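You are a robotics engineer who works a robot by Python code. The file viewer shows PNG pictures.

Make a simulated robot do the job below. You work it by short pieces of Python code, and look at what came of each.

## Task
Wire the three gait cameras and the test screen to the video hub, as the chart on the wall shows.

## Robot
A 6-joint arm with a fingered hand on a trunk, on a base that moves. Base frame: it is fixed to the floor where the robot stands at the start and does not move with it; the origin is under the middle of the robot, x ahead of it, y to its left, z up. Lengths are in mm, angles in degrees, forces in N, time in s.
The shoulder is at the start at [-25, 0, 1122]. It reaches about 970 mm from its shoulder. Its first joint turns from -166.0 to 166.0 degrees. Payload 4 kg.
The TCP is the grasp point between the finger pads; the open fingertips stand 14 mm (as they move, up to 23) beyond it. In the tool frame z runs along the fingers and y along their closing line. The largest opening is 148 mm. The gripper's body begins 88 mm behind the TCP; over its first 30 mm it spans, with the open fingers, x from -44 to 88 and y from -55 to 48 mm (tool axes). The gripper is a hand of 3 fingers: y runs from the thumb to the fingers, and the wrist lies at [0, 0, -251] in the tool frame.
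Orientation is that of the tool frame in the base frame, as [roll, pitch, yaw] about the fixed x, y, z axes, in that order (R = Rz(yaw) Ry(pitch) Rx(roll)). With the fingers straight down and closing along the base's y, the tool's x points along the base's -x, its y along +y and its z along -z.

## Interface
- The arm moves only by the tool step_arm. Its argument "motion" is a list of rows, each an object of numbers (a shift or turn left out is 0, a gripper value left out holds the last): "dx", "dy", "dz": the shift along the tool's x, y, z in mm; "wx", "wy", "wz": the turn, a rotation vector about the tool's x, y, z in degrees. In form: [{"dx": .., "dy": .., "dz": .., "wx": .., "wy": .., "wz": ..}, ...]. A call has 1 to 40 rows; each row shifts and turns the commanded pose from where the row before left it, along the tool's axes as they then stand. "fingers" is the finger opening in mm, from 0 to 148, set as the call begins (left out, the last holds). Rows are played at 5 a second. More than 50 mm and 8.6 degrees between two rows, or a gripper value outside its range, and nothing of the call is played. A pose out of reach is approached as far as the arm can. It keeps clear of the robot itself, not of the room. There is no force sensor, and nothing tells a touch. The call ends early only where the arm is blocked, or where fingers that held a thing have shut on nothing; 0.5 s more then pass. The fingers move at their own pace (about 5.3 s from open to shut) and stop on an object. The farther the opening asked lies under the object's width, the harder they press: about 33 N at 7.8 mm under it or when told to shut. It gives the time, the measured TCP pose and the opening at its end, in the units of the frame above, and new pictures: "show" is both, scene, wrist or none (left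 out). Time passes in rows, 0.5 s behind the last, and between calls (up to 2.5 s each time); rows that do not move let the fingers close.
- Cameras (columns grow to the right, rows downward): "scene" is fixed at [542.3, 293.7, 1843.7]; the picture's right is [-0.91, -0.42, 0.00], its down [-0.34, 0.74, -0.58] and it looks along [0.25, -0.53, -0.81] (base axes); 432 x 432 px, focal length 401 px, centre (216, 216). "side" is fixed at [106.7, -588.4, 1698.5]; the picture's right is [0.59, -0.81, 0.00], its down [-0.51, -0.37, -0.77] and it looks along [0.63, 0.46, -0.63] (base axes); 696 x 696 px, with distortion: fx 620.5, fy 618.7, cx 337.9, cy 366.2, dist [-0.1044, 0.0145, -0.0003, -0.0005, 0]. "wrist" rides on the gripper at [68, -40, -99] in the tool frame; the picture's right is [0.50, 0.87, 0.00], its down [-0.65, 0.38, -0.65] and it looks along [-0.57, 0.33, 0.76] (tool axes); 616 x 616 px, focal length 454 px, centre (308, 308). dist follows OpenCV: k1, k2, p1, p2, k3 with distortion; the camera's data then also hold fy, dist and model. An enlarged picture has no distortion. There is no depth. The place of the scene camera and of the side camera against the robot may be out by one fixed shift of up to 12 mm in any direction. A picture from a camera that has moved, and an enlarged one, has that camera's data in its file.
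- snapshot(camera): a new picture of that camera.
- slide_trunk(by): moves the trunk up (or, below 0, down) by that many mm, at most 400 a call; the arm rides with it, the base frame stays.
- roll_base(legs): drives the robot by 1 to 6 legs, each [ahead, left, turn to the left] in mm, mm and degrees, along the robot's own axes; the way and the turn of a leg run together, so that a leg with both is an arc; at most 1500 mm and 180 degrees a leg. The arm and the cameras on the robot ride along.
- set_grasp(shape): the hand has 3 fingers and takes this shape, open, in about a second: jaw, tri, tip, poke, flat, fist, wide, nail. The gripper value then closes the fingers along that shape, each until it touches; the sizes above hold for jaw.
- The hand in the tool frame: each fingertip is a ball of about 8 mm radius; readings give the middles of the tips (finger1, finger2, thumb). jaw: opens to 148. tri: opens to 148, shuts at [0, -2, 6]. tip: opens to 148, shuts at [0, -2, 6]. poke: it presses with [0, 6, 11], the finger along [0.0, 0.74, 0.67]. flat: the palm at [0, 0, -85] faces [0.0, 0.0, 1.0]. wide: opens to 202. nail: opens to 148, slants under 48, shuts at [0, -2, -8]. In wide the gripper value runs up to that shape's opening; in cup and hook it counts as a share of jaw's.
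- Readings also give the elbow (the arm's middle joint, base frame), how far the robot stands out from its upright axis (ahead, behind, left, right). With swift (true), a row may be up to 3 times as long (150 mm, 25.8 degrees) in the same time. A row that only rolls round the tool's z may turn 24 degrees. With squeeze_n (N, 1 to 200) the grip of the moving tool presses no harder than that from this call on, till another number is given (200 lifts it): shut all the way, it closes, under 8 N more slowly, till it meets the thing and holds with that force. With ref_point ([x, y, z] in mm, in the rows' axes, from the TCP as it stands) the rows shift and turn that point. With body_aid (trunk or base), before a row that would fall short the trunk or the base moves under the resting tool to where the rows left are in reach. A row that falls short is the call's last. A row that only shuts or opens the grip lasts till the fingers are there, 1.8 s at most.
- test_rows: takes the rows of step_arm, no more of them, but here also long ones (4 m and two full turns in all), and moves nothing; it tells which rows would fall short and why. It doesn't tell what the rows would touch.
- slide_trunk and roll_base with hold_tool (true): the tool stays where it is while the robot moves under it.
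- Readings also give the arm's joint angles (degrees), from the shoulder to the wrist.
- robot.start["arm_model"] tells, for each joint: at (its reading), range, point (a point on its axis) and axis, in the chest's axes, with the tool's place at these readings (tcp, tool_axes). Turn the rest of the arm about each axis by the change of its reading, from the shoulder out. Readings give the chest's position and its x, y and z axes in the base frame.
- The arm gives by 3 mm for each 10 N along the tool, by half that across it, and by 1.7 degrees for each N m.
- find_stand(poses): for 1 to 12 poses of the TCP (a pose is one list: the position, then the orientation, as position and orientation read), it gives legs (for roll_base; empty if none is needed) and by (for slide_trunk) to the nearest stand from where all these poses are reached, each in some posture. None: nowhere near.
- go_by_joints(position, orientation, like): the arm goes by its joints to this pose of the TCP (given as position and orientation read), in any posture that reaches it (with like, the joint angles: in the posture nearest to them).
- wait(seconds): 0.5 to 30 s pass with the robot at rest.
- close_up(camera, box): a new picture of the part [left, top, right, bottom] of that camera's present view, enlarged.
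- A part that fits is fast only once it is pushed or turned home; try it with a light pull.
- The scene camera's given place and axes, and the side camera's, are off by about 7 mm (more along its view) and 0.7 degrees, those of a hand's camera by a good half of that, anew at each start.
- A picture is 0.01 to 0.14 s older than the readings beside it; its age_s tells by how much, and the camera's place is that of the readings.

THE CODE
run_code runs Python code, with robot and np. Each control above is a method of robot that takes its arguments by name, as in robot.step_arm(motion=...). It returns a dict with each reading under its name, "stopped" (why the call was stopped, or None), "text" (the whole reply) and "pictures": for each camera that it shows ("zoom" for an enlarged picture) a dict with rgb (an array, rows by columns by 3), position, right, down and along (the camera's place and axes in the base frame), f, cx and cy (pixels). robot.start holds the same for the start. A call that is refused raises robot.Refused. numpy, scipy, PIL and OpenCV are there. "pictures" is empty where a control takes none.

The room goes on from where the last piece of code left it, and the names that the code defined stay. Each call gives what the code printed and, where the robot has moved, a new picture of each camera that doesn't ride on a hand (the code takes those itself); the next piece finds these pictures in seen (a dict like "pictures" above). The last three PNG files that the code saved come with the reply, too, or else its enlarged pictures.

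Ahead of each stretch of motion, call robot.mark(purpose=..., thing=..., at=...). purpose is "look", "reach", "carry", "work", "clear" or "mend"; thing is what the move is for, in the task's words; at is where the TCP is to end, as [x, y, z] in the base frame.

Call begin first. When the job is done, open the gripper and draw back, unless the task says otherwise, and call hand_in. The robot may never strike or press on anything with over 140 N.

Request:
begin()

```text
The code runs in /workdir/runs/start0.
clock: 0.0
position: [416.2, 69.5, 1202.9]
orientation: [179.9, 0.0, -180.0]
finger_gap: 147.8
shape: jaw
fingertips: [[71.4, 41.5, 6.3], [-71.7, 41.6, 6.0], [0.6, -82.5, 6.5]]
joint angles: [-10.1, 2.0, 0.0, 91.7, -1.4, 78.6, -79.8]
elbow: [74.9, 8.9, 1485.5]
trunk travel left (down, up): [-272.0, 45.0]
robot x, y, heading: [1.8, -1.2, -0.1]
stands out: [499.0, 280.0, 363.0, 260.0]
chest position: [-55.7, -0.7, 1125.6]
chest axes: [[0.9907, 0.0, -0.1358], [0.0, 1.0, 0.0], [0.1358, 0.0, 0.9907]]
at 0 s; pictures: scene, side
```

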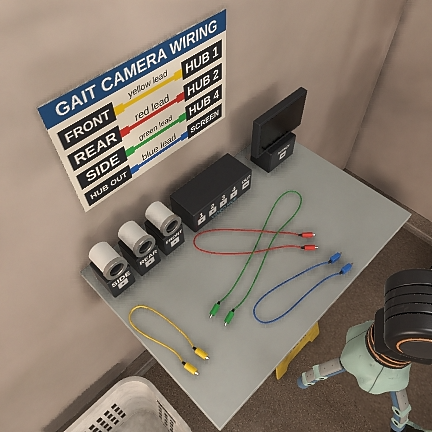

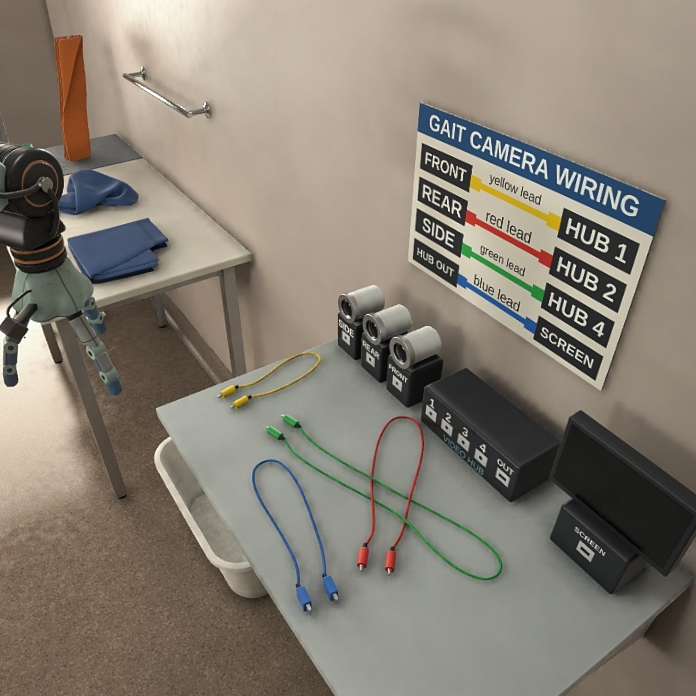

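```python
import json
from PIL import Image
s=robot.start
for k,v in s.items():
    if k!='pictures': print(k,v)
for k,p in s['pictures'].items():
    print(k,{a:b for a,b in p.items() if a!='rgb'})
def save(p,n): Image.fromarray(p['rgb']).save(n)
r=robot.close_up(camera='side',box=[320,270,560,510]); z1=r['pictures']['zoom']; print({a:b for a,b in z1.items() if a!='rgb'}, z1['rgb'].shape); save(z1,'a.png')
r=robot.close_up(camera='side',box=[200,380,440,620]); z2=r['pictures']['zoom']; save(z2,'b.png')
r=robot.snapshot(camera='wrist'); w0=r['pictures']['wrist']; save(w0,'c.png'); print({a:b for a,b in w0.items() if a!='rgb'})
```

```text
stopped None
text clock: 0.0
position: [416.2, 69.5, 1202.9]
orientation: [179.9, 0.0, -180.0]
finger_gap: 147.8
shape: jaw
fingertips: [[71.4, 41.5, 6.3], [-71.7, 41.6, 6.0], [0.6, -82.5, 6.5]]
joint angles: [-10.1, 2.0, 0.0, 91.7, -1.4, 78.6, -79.8]
elbow: [74.9, 8.9, 1485.5]
trunk travel left (down, up): [-272.0, 45.0]
robot x, y, heading: [1.8, -1.2, -0.1]
stands out: [499.0, 280.0, 363.0, 260.0]
chest position: [-55.7, -0.7, 1125.6]
chest axes: [[0.9907, 0.0, -0.1358], [0.0, 1.0, 0.0], [0.1358, 0.0, 0.9907]]
clock 0.0
position [416.2, 69.5, 1202.9]
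orientation [179.9, 0.0, -180.0]
finger_gap 147.8
shape jaw
fingertips [[71.4, 41.5, 6.3], [-71.7, 41.6, 6.0], [0.6, -82.5, 6.5]]
joint angles [-10.1, 2.0, 0.0, 91.7, -1.4, 78.6, -79.8]
elbow [74.9, 8.9, 1485.5]
trunk travel left (down, up) [-272.0, 45.0]
robot x, y, heading [1.8, -1.2, -0.1]
stands out [499.0, 280.0, 363.0, 260.0]
chest position [-55.7, -0.7, 1125.6]
chest axes [[0.9907, 0.0, -0.1358], [0.0, 1.0, 0.0], [0.1358, 0.0, 0.9907]]
arm_model {'at': [-10.07, 2.01, 0.0, 91.72, -1.4, 78.56, -79.77], 'range': [[-164.0, 164.0], [-84.0, 118.0], [0.0, 0.0], [2.0, 147.0], [-164.0, 164.0], [-115.0, 115.0], [-172.0, 172.0]], 'point': [[30.0, 0.0, -167.5], [30.0, 0.0, 0.0], [33.9, 0.7, 112.3], [80.3, 8.9, 372.8], [191.4, 28.7, 403.6], [422.3, 69.7, 388.3], [431.9, 69.7, 318.9]], 'axis': [[0.0, 0.0, -1.0], [-0.1748, 0.9846, 0.0], [0.0, 0.0, 0.0], [-0.1748, 0.9846, 0.0], [0.9825, 0.1744, -0.0651], [-0.1763, 0.984, -0.0243], [0.1364, 0.0, -0.9907]], 'slides': [False, False, False, False, False, False, False], 'tcp': [456.5, 69.7, 140.0], 'tool_axes': [[-0.9907, -0.0003, -0.1364], [-0.0003, 1.0, -0.0001], [0.1364, 0.0, -0.9907]]}
scene {'position': array([ 542.3,  293.7, 1843.7]), 'right': array([-0.9058, -0.4237,  0.    ]), 'down': array([-0.3442,  0.736 , -0.583 ]), 'along': array([ 0.247 , -0.5281, -0.8125]), 'f': 401.4, 'cx': 216.0, 'cy': 216.0, 'age_s': 0.123}
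wrist {'position': array([ 346.9,   31. , 1300.7]), 'right': array([-4.994e-01,  8.664e-01,  1.000e-04]), 'down': array([0.6558, 0.378 , 0.6535]), 'along': array([ 0.5662,  0.3264, -0.7569]), 'f': 454.5, 'cx': 308.0, 'cy': 308.0, 'age_s': 0.033}
side {'position': array([ 106.7, -588.4, 1698.5]), 'right': array([ 0.589 , -0.8081,  0.    ]), 'down': array([-0.511 , -0.3724, -0.7747]), 'along': array([ 0.6261,  0.4563, -0.6323]), 'f': 620.5, 'cx': 337.9, 'cy': 366.2, 'fy': 618.7, 'dist': array([-0.1044,  0.0145, -0.0003, -0.0005,  0.    ]), 'model': 'radial', 'age_s': 0.119}
{'position': array([ 106.7, -588.4, 1698.5]), 'right': array([ 0.589 , -0.8081,  0.    ]), 'down': array([-0.511 , -0.3724, -0.7747]), 'along': array([ 0.6261,  0.4563, -0.6323]), 'f': 1761.1, 'cx': 51.8, 'cy': 278.1, 'age_s': 0.119} (696, 696, 3)
{'position': array([ 346.9,   31. , 1300.7]), 'right': array([-4.994e-01,  8.664e-01,  1.000e-04]), 'down': array([0.6558, 0.378 , 0.6535]), 'along': array([ 0.5662,  0.3264, -0.7569]), 'f': 454.5, 'cx': 308.0, 'cy': 308.0, 'age_s': 0.033}
at 0 s; pictures: a.png, b.png, c.png
```

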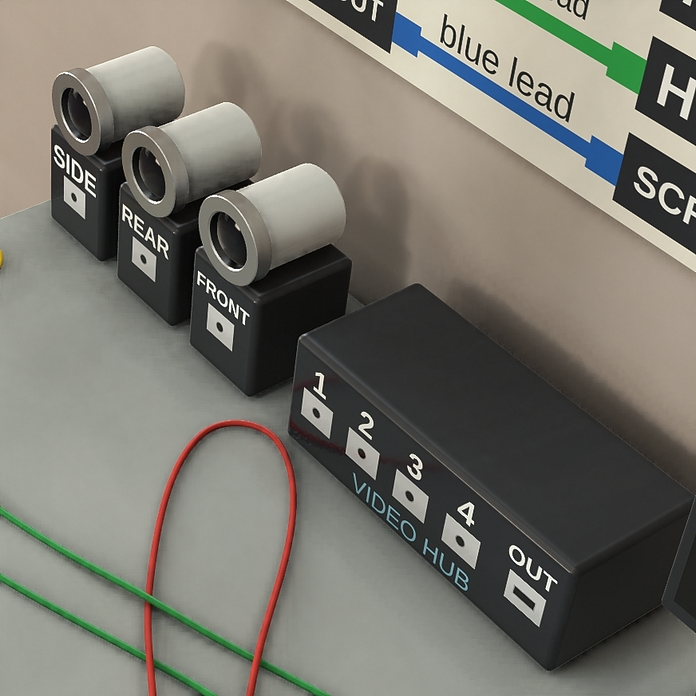

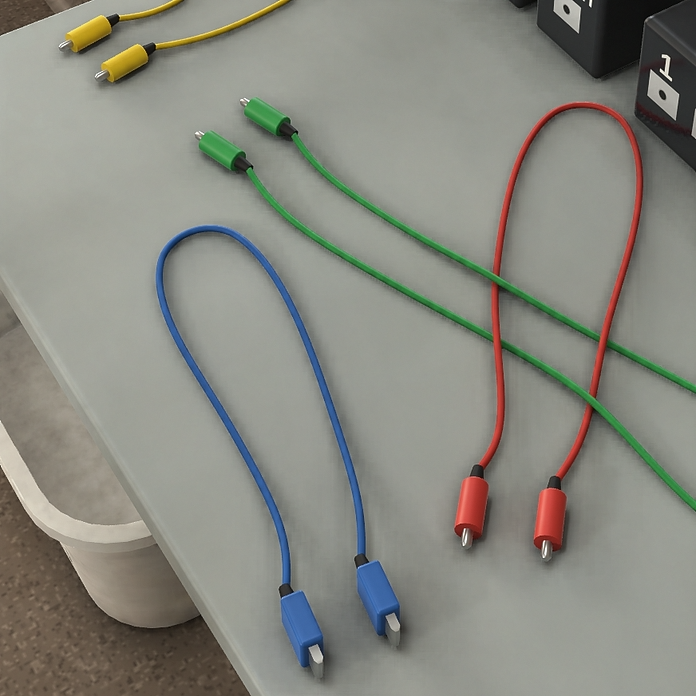

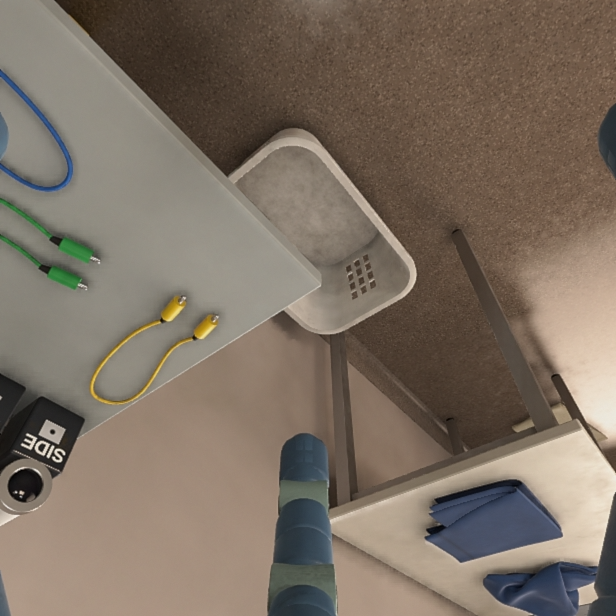

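```python
import cv2
Z={}
def zoom(cam,box,name):
    r=robot.close_up(camera=cam,box=box); p=r['pictures']['zoom']; Z[name]=p; return p
def show(ps,fn,scale=1):
    ims=[p['rgb'] if isinstance(p,dict) else p for p in ps]
    h=max(i.shape[0] for i in ims)
    ims=[cv2.resize(i,(int(i.shape[1]*h/i.shape[0]),h),interpolation=cv2.INTER_CUBIC) for i in ims]
    im=np.hstack(ims)
    if scale!=1: im=cv2.resize(im,None,fx=scale,fy=scale,interpolation=cv2.INTER_CUBIC)
    Image.fromarray(im).save(fn)
p=zoom('side',[285,520,405,640],'s_br'); save(p,'a.png')
p=zoom('scene',[290,215,362,287],'c_br'); show([p],'b.png',2); print(p['rgb'].shape)
p=zoom('side',[415,380,535,500],'s_hub'); save(p,'c.png')
```

```text
(432, 432, 3)
at 0 s; pictures: a.png, b.png, c.png
```

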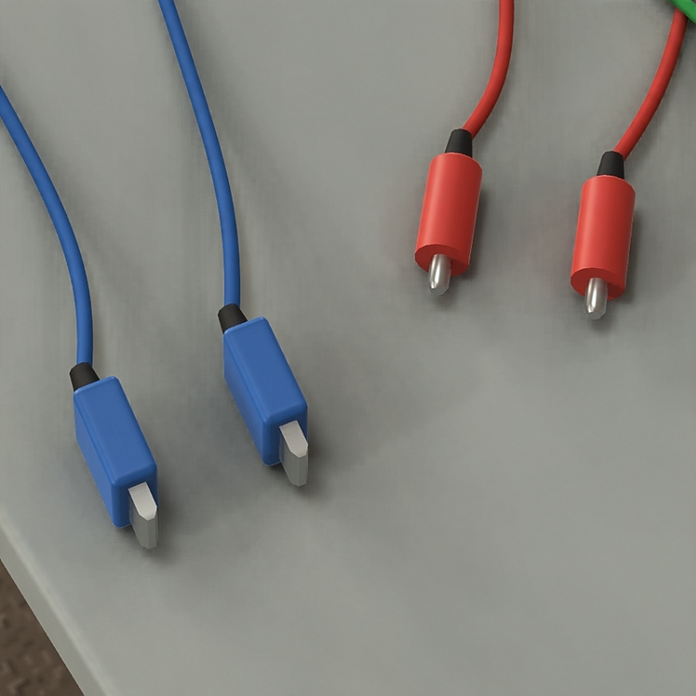

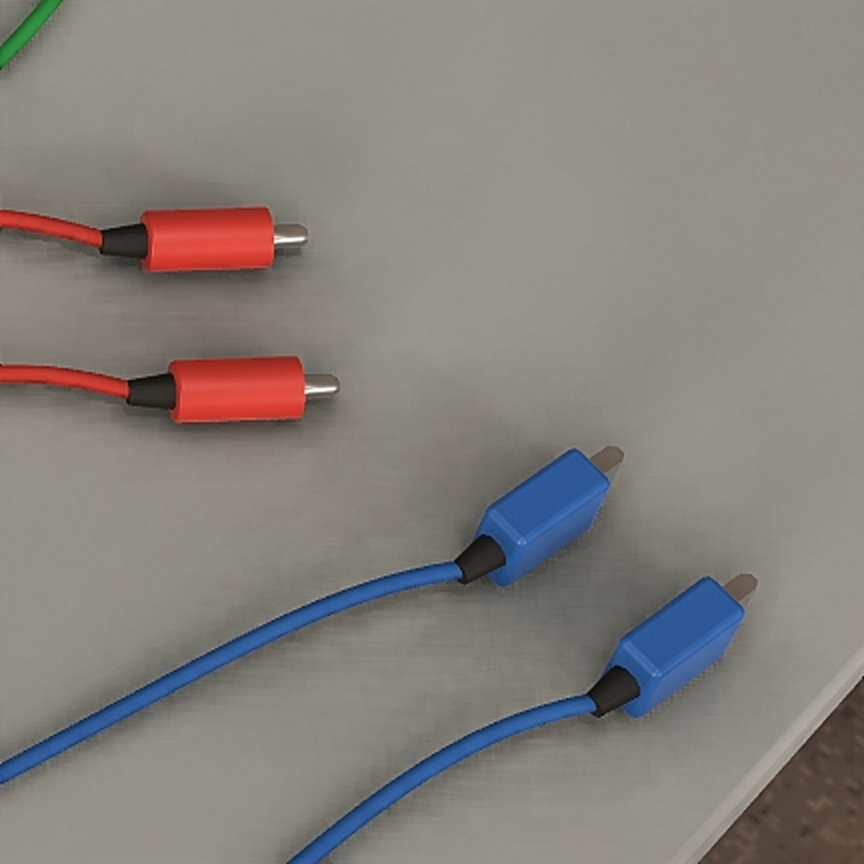

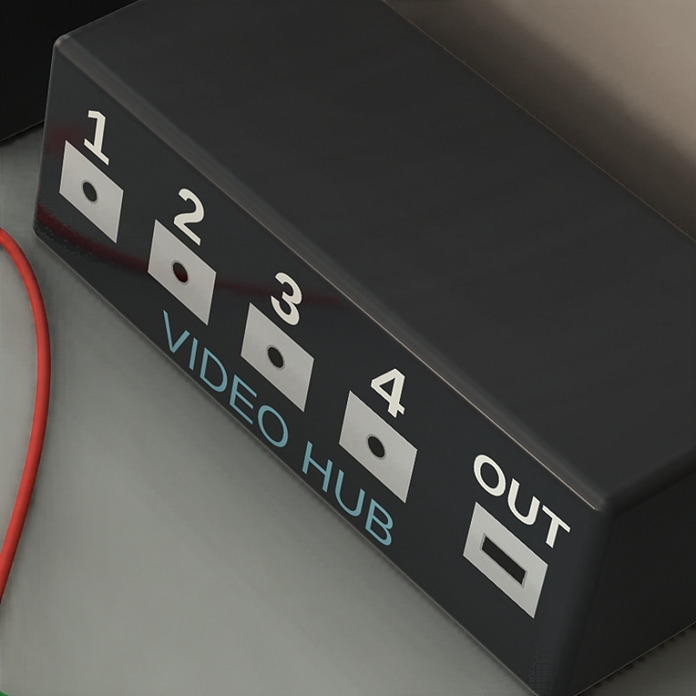

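```python
p=zoom('side',[530,490,646,606],'s_scr'); save(p,'a.png')
p=zoom('scene',[186,164,258,236],'c_hub'); show([p],'b.png',2)
p=zoom('scene',[245,115,317,187],'c_scr'); show([p],'c.png',2)
```

```text
at 0 s; pictures: a.png, b.png, c.png
```

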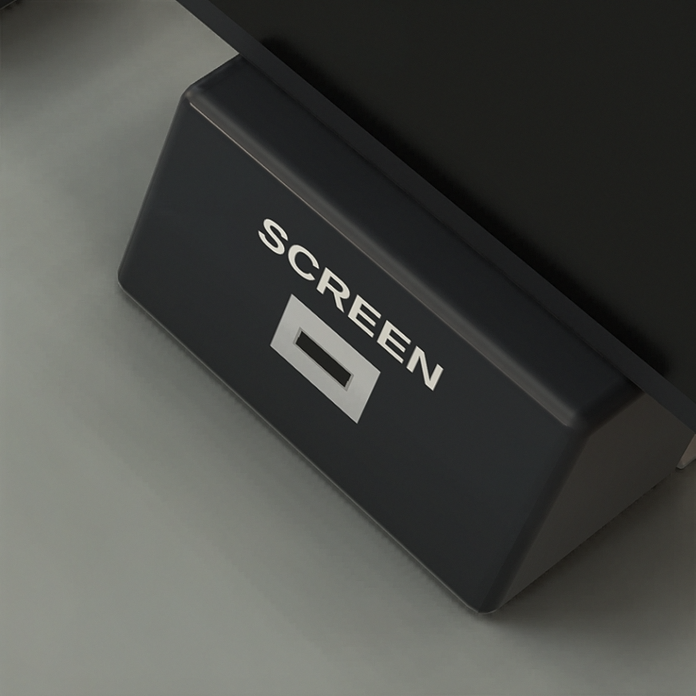

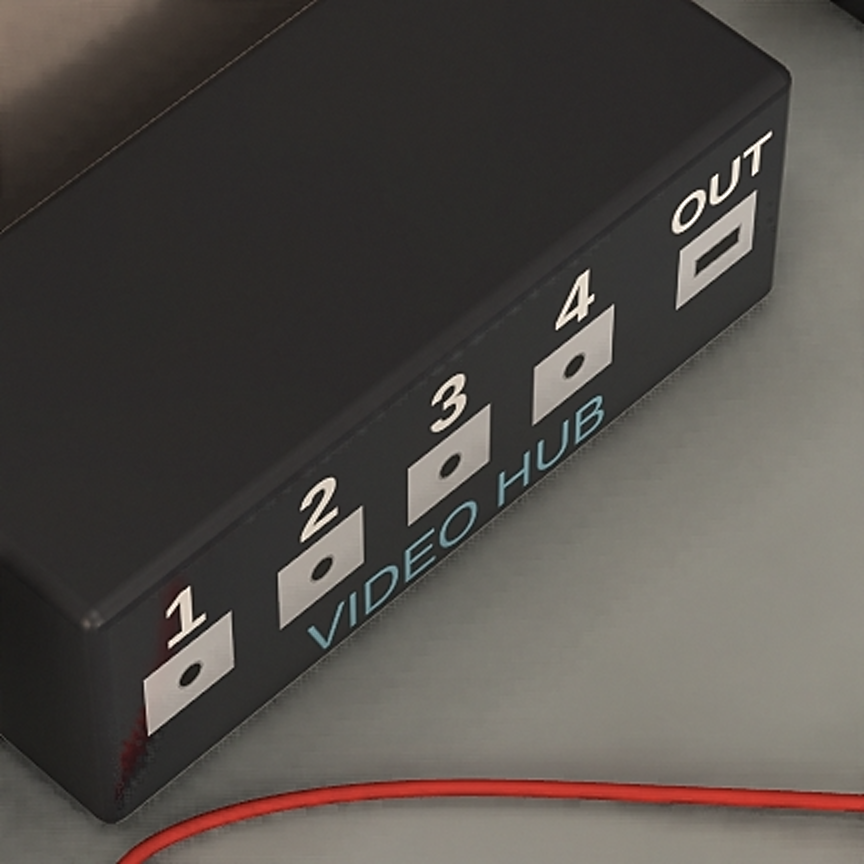

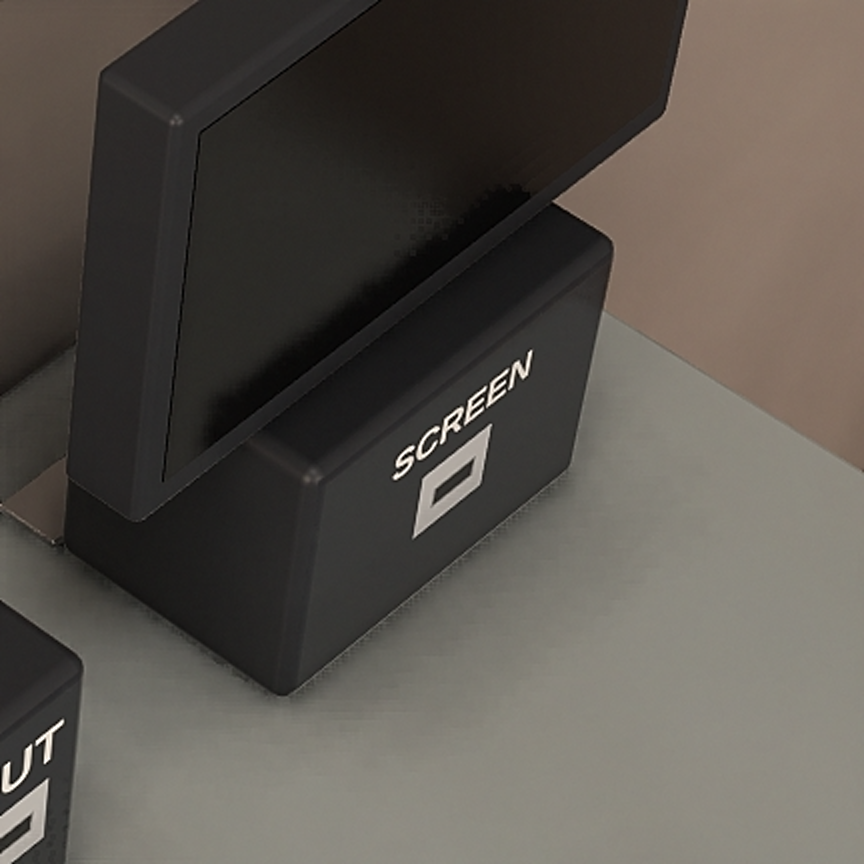

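```python
p=zoom('side',[320,300,436,416],'s_cam'); save(p,'a.png')
p=zoom('scene',[105,220,190,305],'c_cam'); show([p],'b.png',2)
p=zoom('wrist',[0,380,120,500],'w_cam'); save(p,'c.png')
```

```text
at 0 s; pictures: a.png, b.png, c.png
```

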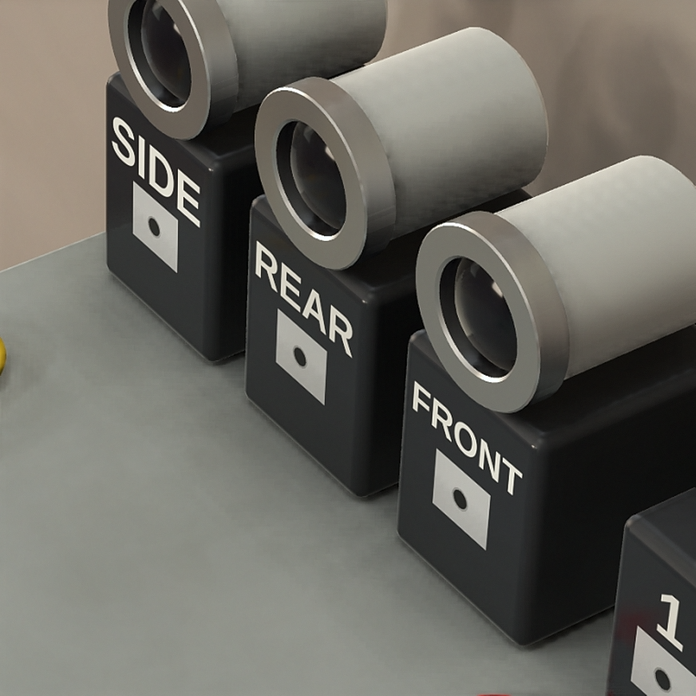

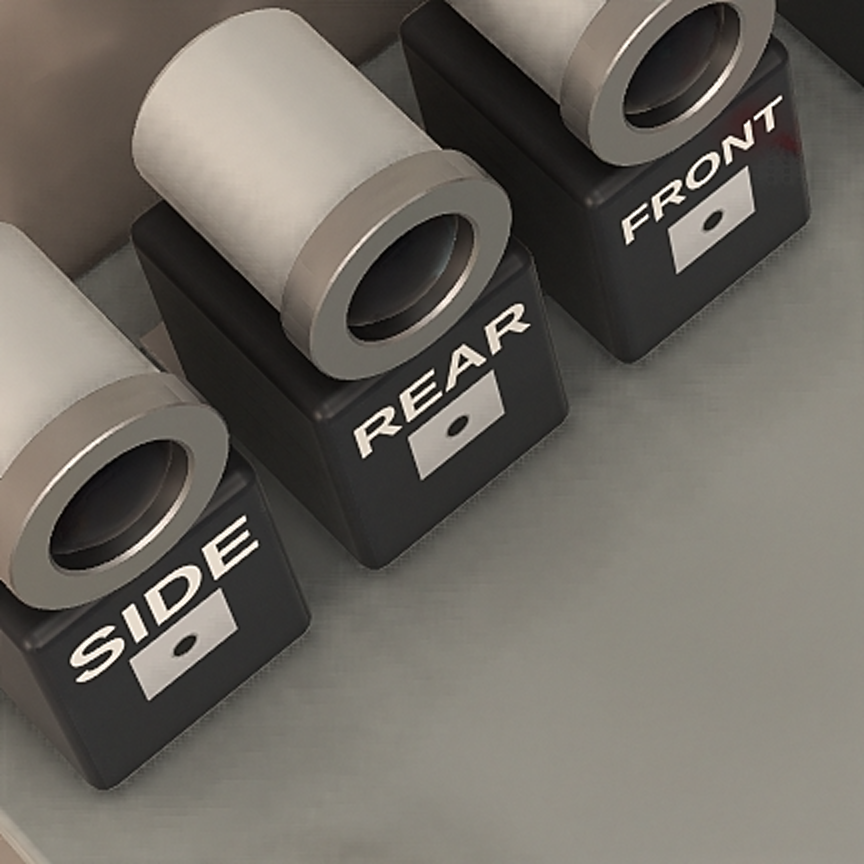

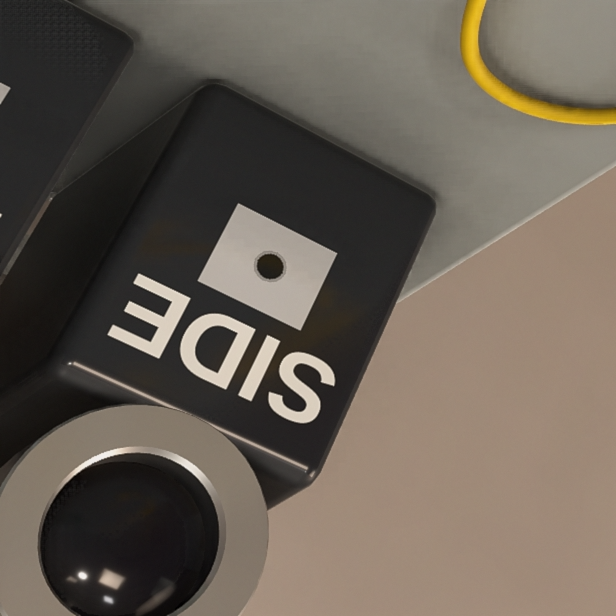

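```python
p=zoom('side',[200,350,316,466],'s_yg'); save(p,'a.png')
p=zoom('scene',[165,295,250,380],'c_yg'); show([p],'b.png',2)
p=zoom('wrist',[35,195,235,395],'w_yg'); save(p,'c.png')
```

```text
at 0 s; pictures: a.png, b.png, c.png
```

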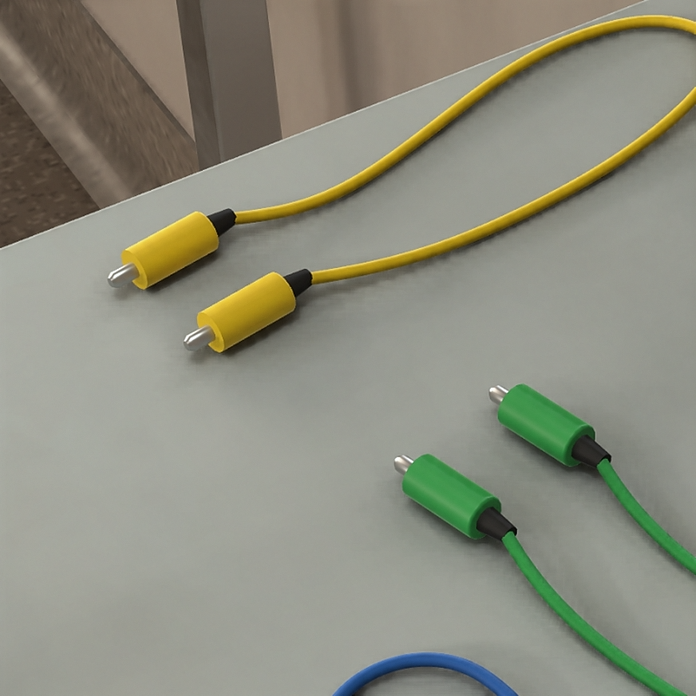

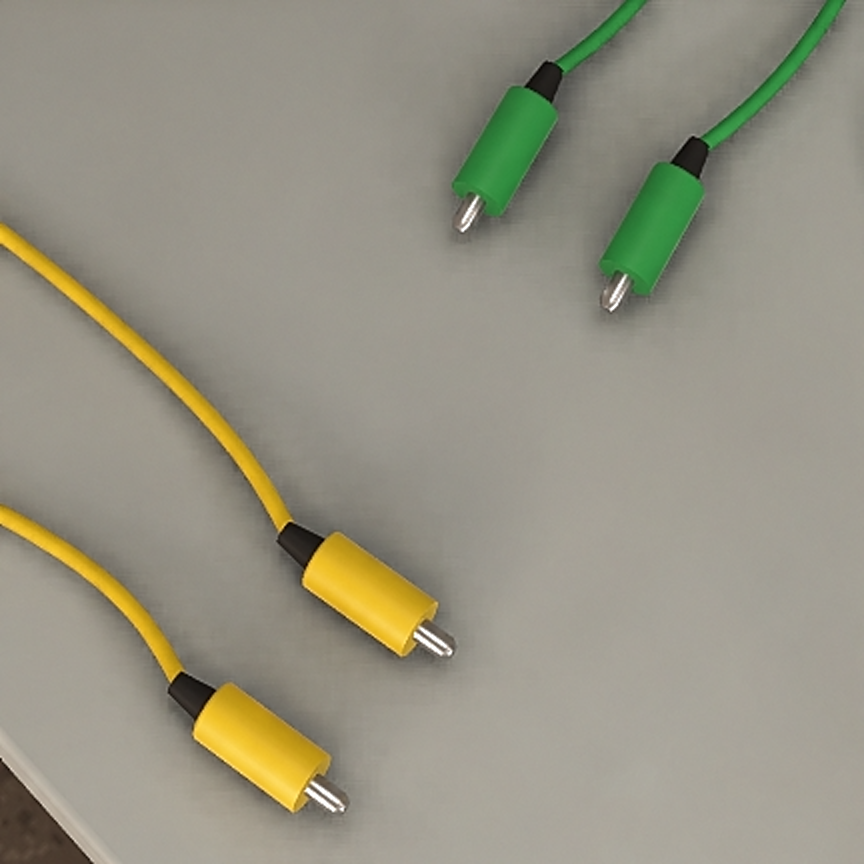

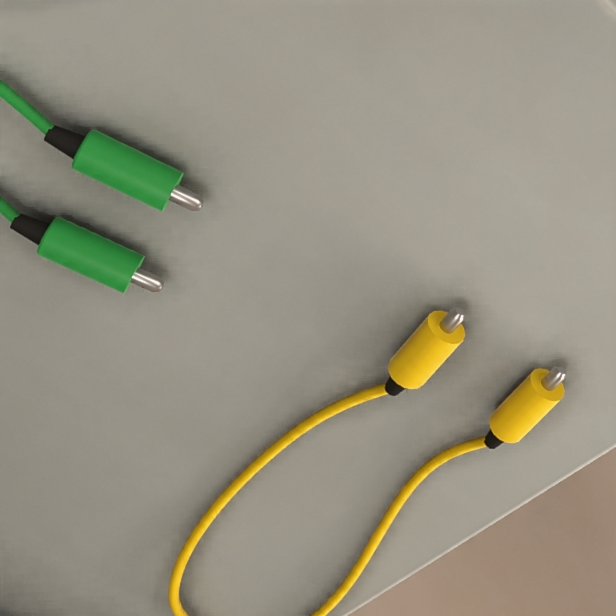

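```python
from scipy.spatial.transform import Rotation as Ro
from scipy.optimize import least_squares
def Rm(o): return Ro.from_euler('xyz',o,degrees=True).as_matrix()
def camR(p):
    M=np.array([p['right'],p['down'],p['along']],float).T
    U,_,Vt=np.linalg.svd(M); return U@Vt
def proj0(p,X):
    c=(np.atleast_2d(X)-p['position'])@camR(p)
    return np.c_[p['f']*c[:,0]/c[:,2]+p['cx'],p['f']*c[:,1]/c[:,2]+p['cy']]
p=zoom('side',[0,280,135,415],'s_hand'); 
q=zoom('scene',[288,330,390,432],'c_hand')
tips=np.array(s['position'])+np.array(s['fingertips'])@Rm(s['orientation']).T
print(tips); print(proj0(p,tips)); print(proj0(q,tips)*2); print(proj0(w0,tips))
save(p,'a.png'); show([q],'b.png',2)
q=zoom('wrist',[250,410,360,520],'w_hand'); save(q,'c.png'); print(proj0(q,tips))
```

```text
[[ 344.8         111.01093236 1196.67244072]
 [ 487.9         111.11040861 1196.9726148 ]
 [ 415.6         -12.98852971 1196.25602031]]
[[ 65.71403413 466.48808566]
 [519.40737153 212.7837338 ]
 [589.83599632 506.83825385]]
[[910.09211886 877.09236728]
 [ 97.91956041 495.10170395]
 [657.23548701  45.88933595]]
[[616.48136092 136.48958408]
 [305.49773664 443.39080158]
 [ -9.75947315 133.25528091]]
[[ 2052.49923919 -1531.77153736]
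 [  310.7856735    187.07785569]
 [-1454.86279186 -1549.88576998]]
at 0 s; pictures: a.png, b.png, c.png
```

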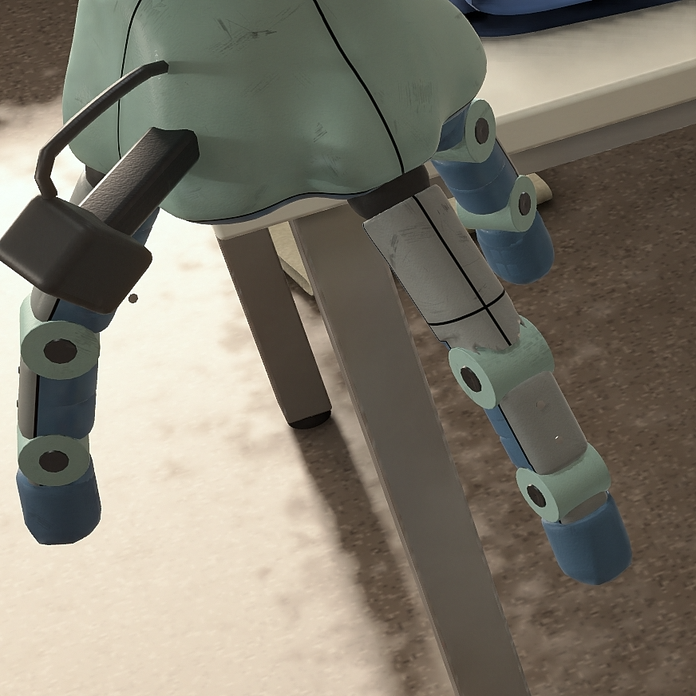

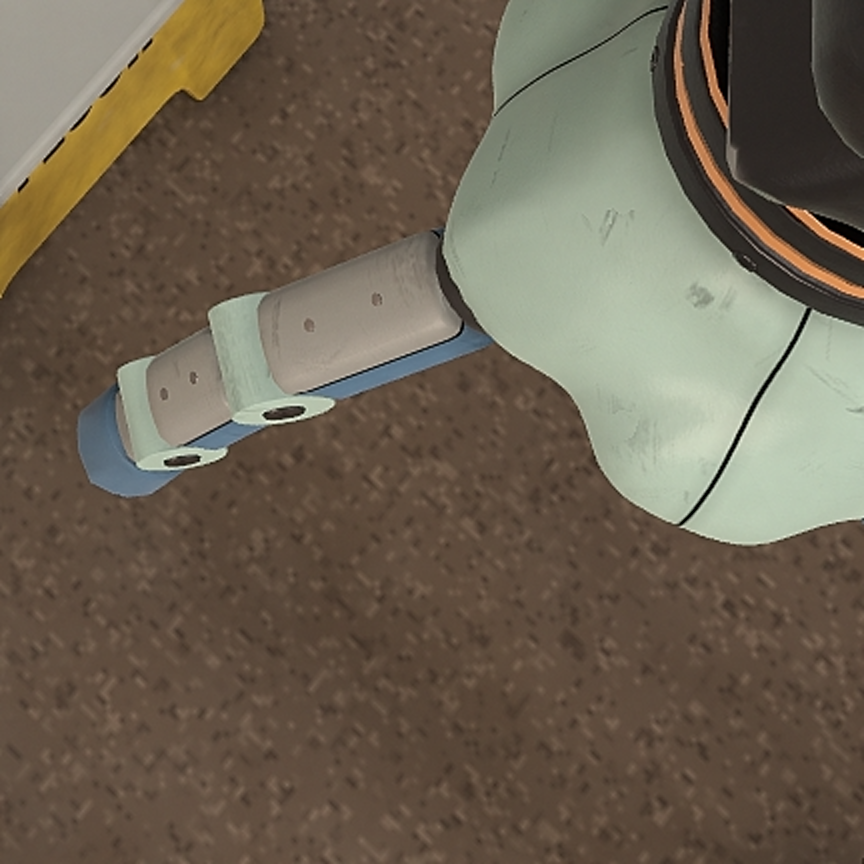

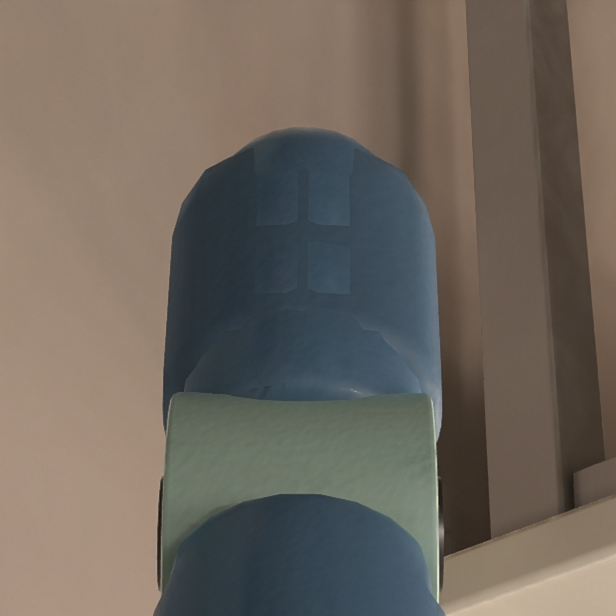

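```python
# observations: (pic, camkind, name, u, v, sigma_px, tool pose or None)
OBS=[]
def add(pn,kind,d,sc=1,sig=1.5):
    for n,(u,v) in d.items(): OBS.append((Z[pn],kind,n,u/sc,v/sc,sig/sc))
add('s_hub','side',dict(H1=(90,191),H2=(180,272),H3=(276,356),H4=(376,446),OUT=(504,560)))
add('c_hub','scene',dict(H1=(190,674),H2=(322,568),H3=(450,465),H4=(574,365),OUT=(717,250)),2,2)
add('s_scr','side',dict(SCR=(325,358))); add('c_scr','scene',dict(SCR=(453,482)),2,2)
add('s_cam','side',dict(SIDE=(154,227),REAR=(300,356),FRONT=(460,499)))
add('c_cam','scene',dict(SIDE=(184,645),REAR=(457,425),FRONT=(712,220)),2,2)
add('w_cam','wrist',dict(SIDE=(269,266)))
add('s_yg','side',dict(Y1t=(110,281),Y1b=(235,216),Y2t=(186,344),Y2b=(311,277),G1t=(491,390),G1b=(605,461),G2t=(396,459),G2b=(510,535)),1,2.5)
add('c_yg','scene',dict(Y2t=(455,650),Y2b=(284,530),Y1t=(349,807),Y1b=(175,680),G1t=(458,233),G1b=(556,66),G2t=(606,311),G2b=(702,141)),2,3)
add('w_yg','wrist',dict(G2t=(202,205),G2b=(48,132),G1t=(162,287),G1b=(15,222),Y2t=(461,311),Y2b=(391,389),Y1t=(563,369),Y1b=(490,442)),1,2)
add('s_br','side',dict(R1t=(438,291),R1b=(462,135),R2t=(595,316),R2b=(613,157),B1b=(229,311),B2b=(81,369)),1,2.5)
add('c_br','scene',dict(R2t=(308,236),R2b=(101,241),R1t=(340,385),R1b=(128,392),B1b=(460,571),B2b=(594,705)),2,3)
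FIX={}
FIX['f1'],FIX['f2'],FIX['th']=tips
add('s_hand','side',dict(f1=(61,510),f2=(519,252),th=(594,550)),1,6)
add('c_hand','scene',dict(f2=(120,452)),2,8)
add('w_hand','wrist',dict(f2=(304,225)),1,25)
def cam_corr(p,kind,c):
    R=camR(p); 
    if kind=='wrist': return p['position']+R@c[:3], R@Ro.from_rotvec(np.radians(c[3:6])).as_matrix()
    return p['position']+c[:3], R@Ro.from_rotvec(np.radians(c[3:6])).as_matrix()
CAL={k:np.zeros(6) for k in ('scene','side','wrist')}
def ray(p,kind,u,v):
    o,R=cam_corr(p,kind,CAL[kind]); d=R@np.array([(u-p['cx'])/p['f'],(v-p['cy'])/p['f'],1]); return o,d/np.linalg.norm(d)
def proj(p,kind,X,c=None):
    o,R=cam_corr(p,kind,CAL[kind] if c is None else c); q=(np.atleast_2d(X)-o)@R
    return np.c_[p['f']*q[:,0]/q[:,2]+p['cx'],p['f']*q[:,1]/q[:,2]+p['cy']]
def tri(rs):
    A=sum(np.eye(3)-np.outer(d,d) for o,d in rs); b=sum((np.eye(3)-np.outer(d,d))@o for o,d in rs)
    X=np.linalg.solve(A,b); return X,[round(float(np.linalg.norm(np.cross(X-o,d))),2) for o,d in rs]
PT={}
def BA(extra=None,verbose=True):
    names=sorted({o[2] for o in OBS if o[2] not in FIX})
    for n in names:
        if n not in PT: PT[n]=tri([ray(o[0],o[1],o[3],o[4]) for o in OBS if o[2]==n])[0]
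    ks=['scene','side','wrist']
    x0=np.r_[np.concatenate([CAL[k] for k in ks]),np.zeros(3),np.concatenate([PT[n] for n in names])]
    def res(x):
        c={k:x[6*i:6*i+6] for i,k in enumerate(ks)}; sh=x[18:21]
        P={n:x[21+3*i:24+3*i] for i,n in enumerate(names)}; P.update(FIX)
        r=[(proj(o[0],o[1],P[o[2]],c[o[1]])[0]-o[3:5])/o[5] for o in OBS]
        for k in ('scene','side'): r+= [(c[k][:3]-sh)/5,c[k][3:]/0.45]
        r+=[sh/6,c['wrist'][:3]/2.5,c['wrist'][3:]/0.25]
        if extra: r.append(np.atleast_1d(extra(P)))
        return np.concatenate(r)
    so=least_squares(res,x0); x=so.x
    C=np.linalg.inv(so.jac.T@so.jac); sd=np.sqrt(np.diag(C))
    for i,k in enumerate(ks): CAL[k]=x[6*i:6*i+6]
    for i,n in enumerate(names): PT[n]=x[21+3*i:24+3*i]
    if verbose:
        print('cost',so.cost,len(so.fun)-len(x)); 
        for i,k in enumerate(ks): print(k,CAL[k].round(2),sd[6*i:6*i+6].round(2))
        for i,n in enumerate(names): print(n,PT[n].round(1),sd[21+3*i:24+3*i].round(1))
        for i,o in enumerate(OBS):
            e=so.fun[2*i:2*i+2]
            if np.abs(e).max()>2: print('big',o[1],o[2],e.round(1))
np.set_printoptions(suppress=True,linewidth=160)
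def ex(P):
    z=np.array([P[n][2] for n in P if n[0] in 'YGR' and n[-1] in 'tb']); r=list((z-z.mean())/0.7)
    z=np.array([P[n][2] for n in ['H1','H2','H3','H4','OUT']]); r+=list((z-z.mean())/0.2)
    z=np.array([P[n][2] for n in ['SIDE','REAR','FRONT']]); r+=list((z-z.mean())/0.2)
    return np.array(r)
BA(ex)
```

```text
cost 12.110001197367112 71
scene [0.22 9.37 9.42 0.09 0.16 0.85] [3.29 2.47 4.62 0.23 0.21 0.19]
side [3.35 7.1  0.94 0.46 0.07 0.02] [3.22 3.96 3.84 0.17 0.19 0.18]
wrist [-1.81 -0.9   3.8   0.28  0.12 -0.13] [1.28 1.27 1.7  0.19 0.19 0.19]
B1b [ 491.9 -280.1  934.4] [1.8 2.3 2.6]
B2b [ 457.6 -260.2  934.3] [1.7 2.2 2.6]
FRONT [ 874.7 -159.5  963.6] [3.3 2.3 2.9]
G1b [706.4 -67.3 931. ] [2.3 1.7 2.6]
G1t [710.2 -20.2 930.8] [2.3 1.6 2.6]
G2b [666.5 -64.3 930.9] [2.1 1.6 2.6]
G2t [670.6 -16.9 930.8] [2.1 1.5 2.6]
H1 [ 840.3 -250.   963.7] [3.1 2.5 2.8]
H2 [ 825.3 -289.1  963.7] [3.1 2.7 2.8]
H3 [ 810.6 -328.3  963.7] [3.1 2.8 2.8]
H4 [ 795.7 -367.4  963.7] [3.1 3.  2.8]
OUT [ 777.9 -414.1  963.7] [3.  3.2 2.8]
R1b [ 571.  -296.8  930.8] [2.  2.4 2.6]
R1t [ 528.8 -317.8  930.9] [1.9 2.5 2.6]
R2b [ 588.6 -332.6  930.9] [2.2 2.6 2.6]
R2t [ 546.2 -353.5  930.8] [2.1 2.7 2.6]
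REAR [904.8 -80.4 963.6] [3.4 2.1 2.9]
SCR [ 718.6 -569.8  964.3] [3.2 4.  3.1]
SIDE [934.7  -1.5 963.6] [3.6 2.  2.9]
Y1b [724.2  99.2 930.6] [2.4 1.6 2.6]
Y1t [677.4 108.1 931. ] [2.1 1.5 2.6]
Y2b [716.8  59.6 930.6] [2.3 1.6 2.6]
Y2t [670.3  68.4 931. ] [2.1 1.5 2.6]
at 0 s; pictures: none, as the robot has not moved
```

```python
def onz(p,kind,u,v,z):
    o,d=ray(p,kind,u,v); return o+d*(z-o[2])/d[2]
sc0=s['pictures']['scene']
sfull=zoom('side',[0,0,696,696],'s_full')
AZ=-20.8
nU=np.array([np.cos(np.radians(AZ)),np.sin(np.radians(AZ)),0]); nV=np.array([-nU[1],nU[0],0])
for n,uv in dict(nl=(220,430),nr=(411,211),fl=(81,269)).items():
    X=onz(sc0,'scene',*uv,923.8); print(n,X.round(0),X@nU,X@nV)
print(onz(w0,'wrist',321,272,923.8))
def ortho(p,kind,z=926,x=(250,1100),y=(-750,300),res=1.0):
    xs=np.arange(x[1],x[0],-res); ys=np.arange(y[1],y[0],-res)
    G=np.stack(list(np.meshgrid(xs,ys,indexing='ij'))+[np.full((len(xs),len(ys)),z)],-1)
    uv=proj(p,kind,G.reshape(-1,3)).reshape(len(xs),len(ys),2).astype(np.float32)-0.5
    im=cv2.remap(p['rgb'],uv[...,0],uv[...,1],cv2.INTER_CUBIC)
    for gx in range(int(np.ceil(x[0]/100))*100,int(x[1]),100):
        cv2.putText(im,str(gx),(0,int((x[1]-gx)/res)),0,0.4,(255,255,0),1)
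        for gy in range(int(np.ceil(y[0]/100))*100,int(y[1]),100):
            cv2.drawMarker(im,(int((y[1]-gy)/res),int((x[1]-gx)/res)),(255,255,255),0,6,1)
            cv2.putText(im,str(gy),(int((y[1]-gy)/res),10),0,0.4,(255,255,0),1)
    return im
Image.fromarray(ortho(sfull,'side')).save('a.png')
p=zoom('scene',[150,230,352,432],'tmp'); show([p],'b.png',2)
save(sfull,'c.png')
# basket, other table legs
for n,uv in dict(leg=(457,233),).items(): print(n,onz(w0,'wrist',*uv,0))
for z in (0,300,600): print(z,[onz(sc0,'scene',*uv,z).round(0) for uv in [(318,325),(318,338),(278,380)]])
for z in (0,250,400): print(z,[onz(w0,'wrist',*uv,z).round(0) for uv in [(295,130),(415,270),(330,333)]])
```

```text
nl [592. 188. 924.] 486.6291317108728 385.81181246275844
nr [ 320. -548.  924.] 493.2617761953292 -398.77581838661126
fl [1075.   -5.  924.] 1006.6709187580527 376.7548508532323
[577.38610019 178.00212737 923.8       ]
leg [781.45292491 848.44536311   0.        ]
0 [array([ 397., -524.,    0.]), array([ 380., -463.,    0.]), array([ 488., -210.,    0.])]
300 [array([ 420., -390.,  300.]), array([ 406., -339.,  300.]), array([ 497., -127.,  300.])]
600 [array([ 444., -256.,  600.]), array([ 432., -215.,  600.]), array([506., -44., 600.])]
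0 [array([757., 225.,   0.]), array([969., 824.,   0.]), array([1377.,  727.,    0.])]
250 [array([678., 187., 250.]), array([849., 671., 250.]), array([1179.,  593.,  250.])]
400 [array([631., 165., 400.]), array([778., 579., 400.]), array([1060.,  512.,  400.])]
at 0 s; pictures: a.png, b.png, c.png
```

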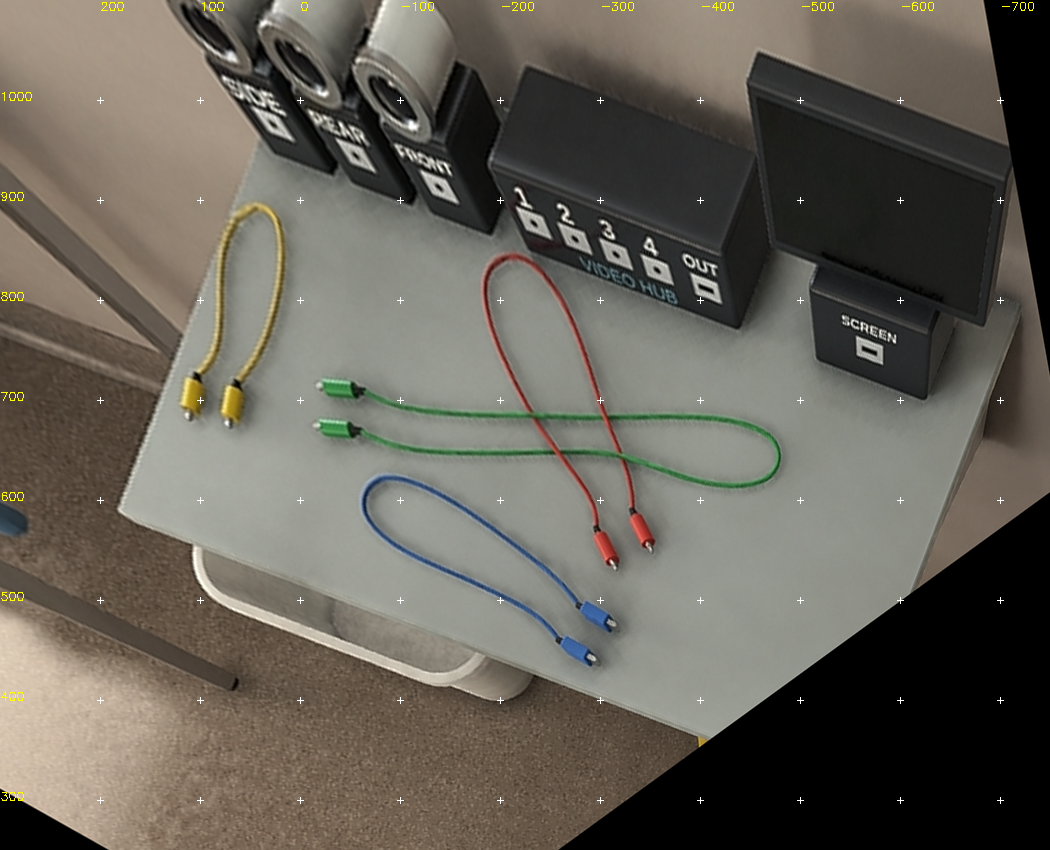

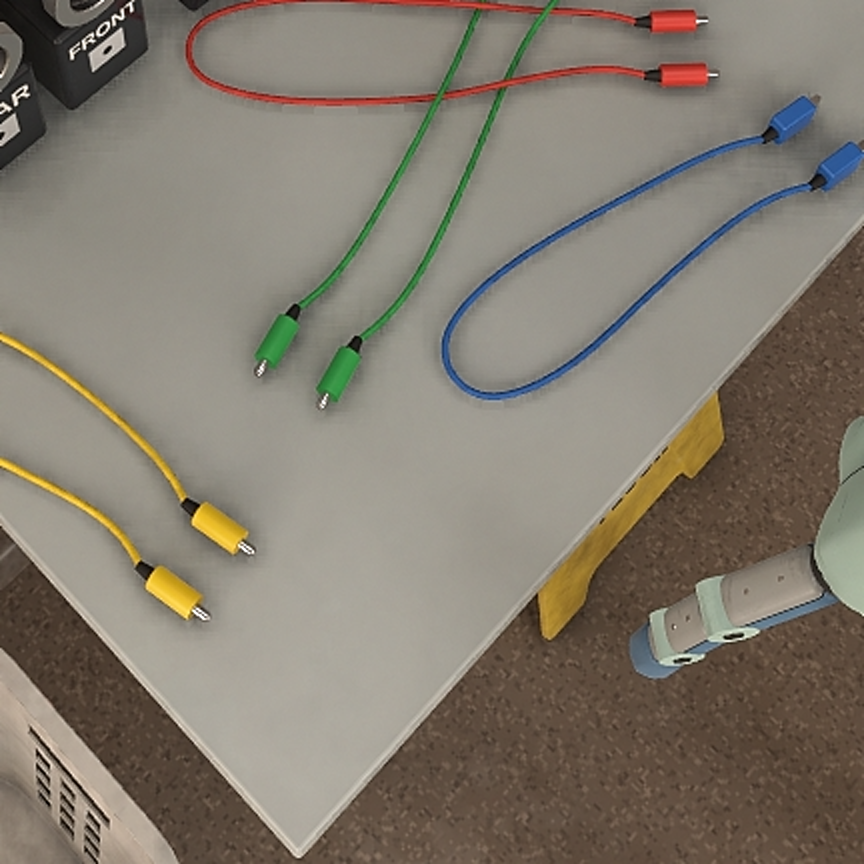

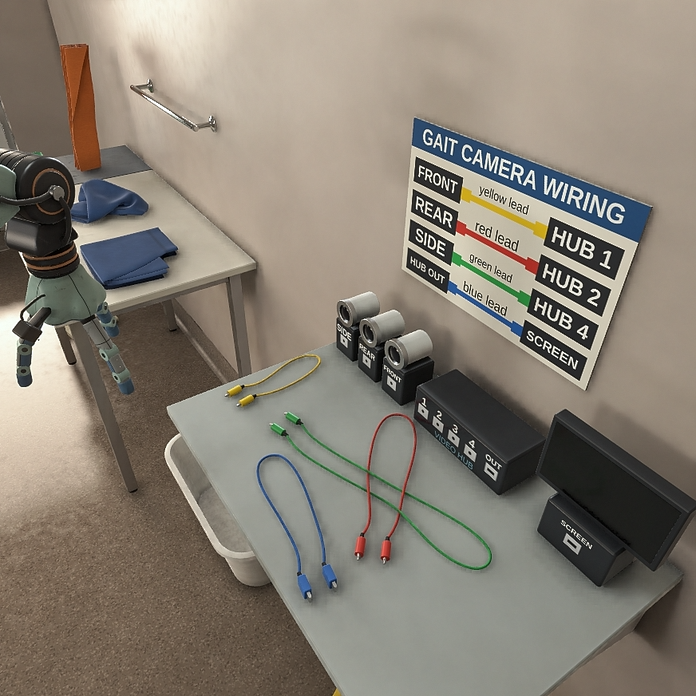

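```python
p=zoom('side',[335,445,451,561],'tmp'); save(p,'a.png')
p=zoom('scene',[318,240,362,284],'c_blue'); show([p],'b.png',2)
p=zoom('side',[288,562,348,622],'s_blue'); save(p,'c.png')
AM=s['arm_model']; IDX=[0,1,3,4,5,6]
Q0=np.array(AM['at'])[IDX]; JP=np.array(AM['point'])[IDX]; JA=np.array(AM['axis'])[IDX]; JA/=np.linalg.norm(JA,axis=1)[:,None]; JR=np.array(AM['range'])[IDX]
TA=np.array(AM['tool_axes']).T; U_,_,V_=np.linalg.svd(TA); TA=U_@V_; TC=np.array(AM['tcp'])
def rot(a,deg):
    t=np.radians(deg); K=np.array([[0,-a[2],a[1]],[a[2],0,-a[0]],[-a[1],a[0],0]]); return np.eye(3)+np.sin(t)*K+(1-np.cos(t))*K@K
def fk(q):
    R=np.eye(3); t=np.zeros(3); ps=[];ax=[]
    for i in range(6):
        ps.append(R@JP[i]+t); ax.append(R@JA[i])
        Ri=rot(JA[i],q[i]-Q0[i]); t=t+R@(JP[i]-Ri@JP[i]); R=R@Ri
    return R@TC+t,R@TA,np.array(ps),np.array(ax)
CH0=np.array(s['chest position']); CR0=np.array(s['chest axes']).T
EZ=np.array([0,0,1.])
def chest(bx,by,h,dz=0):
    Rz=rot(EZ,h); return Rz@(CH0-np.array([1.8,-1.2,0]))+[bx,by,dz],Rz@CR0
def ik(P,R,ch,q,it=60):
    Pc=ch[1].T@(P-ch[0]); Rc=ch[1].T@R; q=np.array(q,float)
    for _ in range(it):
        p,r,ps,ax=fk(q); e=np.r_[Pc-p,200*Ro.from_matrix(Rc@r.T).as_rotvec()]
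        if np.linalg.norm(e)<0.1: break
        J=np.vstack([np.cross(ax,p-ps).T,200*ax.T]); dq=np.linalg.solve(J.T@J+25*np.eye(6),J.T@e)
        m=np.abs(dq).max(); q+=np.degrees(dq*min(1,0.35/m))
    return q,np.linalg.norm(e)
for q in ([0,0,90,0,0,0],): 
    p,r,ps,ax=fk(q); print(p.round(1),r.round(2),ps.round(1),ax.round(2))
print(robot.test_rows(motion=[dict(dx=-100,dz=50)])['text'])
```

```text
[664.2   0.  412.5] [[ 0. -0.  1.]
 [ 1. -0. -0.]
 [ 0.  1.  0.]] [[  30.     0.  -167.5]
 [  30.     0.     0. ]
 [  68.    -0.   374.4]
 [ 178.6    0.   412.4]
 [ 413.6    0.   412.4]
 [ 483.7    0.   412.5]] [[ 0.  0. -1.]
 [ 0.  1.  0.]
 [ 0.  1. -0.]
 [ 1. -0. -0.]
 [ 0.  1.  0.]
 [ 1. -0.  0.]]
every row is in reach
fingertips at the last pose, as now bent (base frame): [[445.0, 111.0, 1146.0], [587.0, 111.0, 1147.0], [516.0, -12.0, 1147.0]]
at 0 s; pictures: scene, side, a.png, b.png, c.png
```

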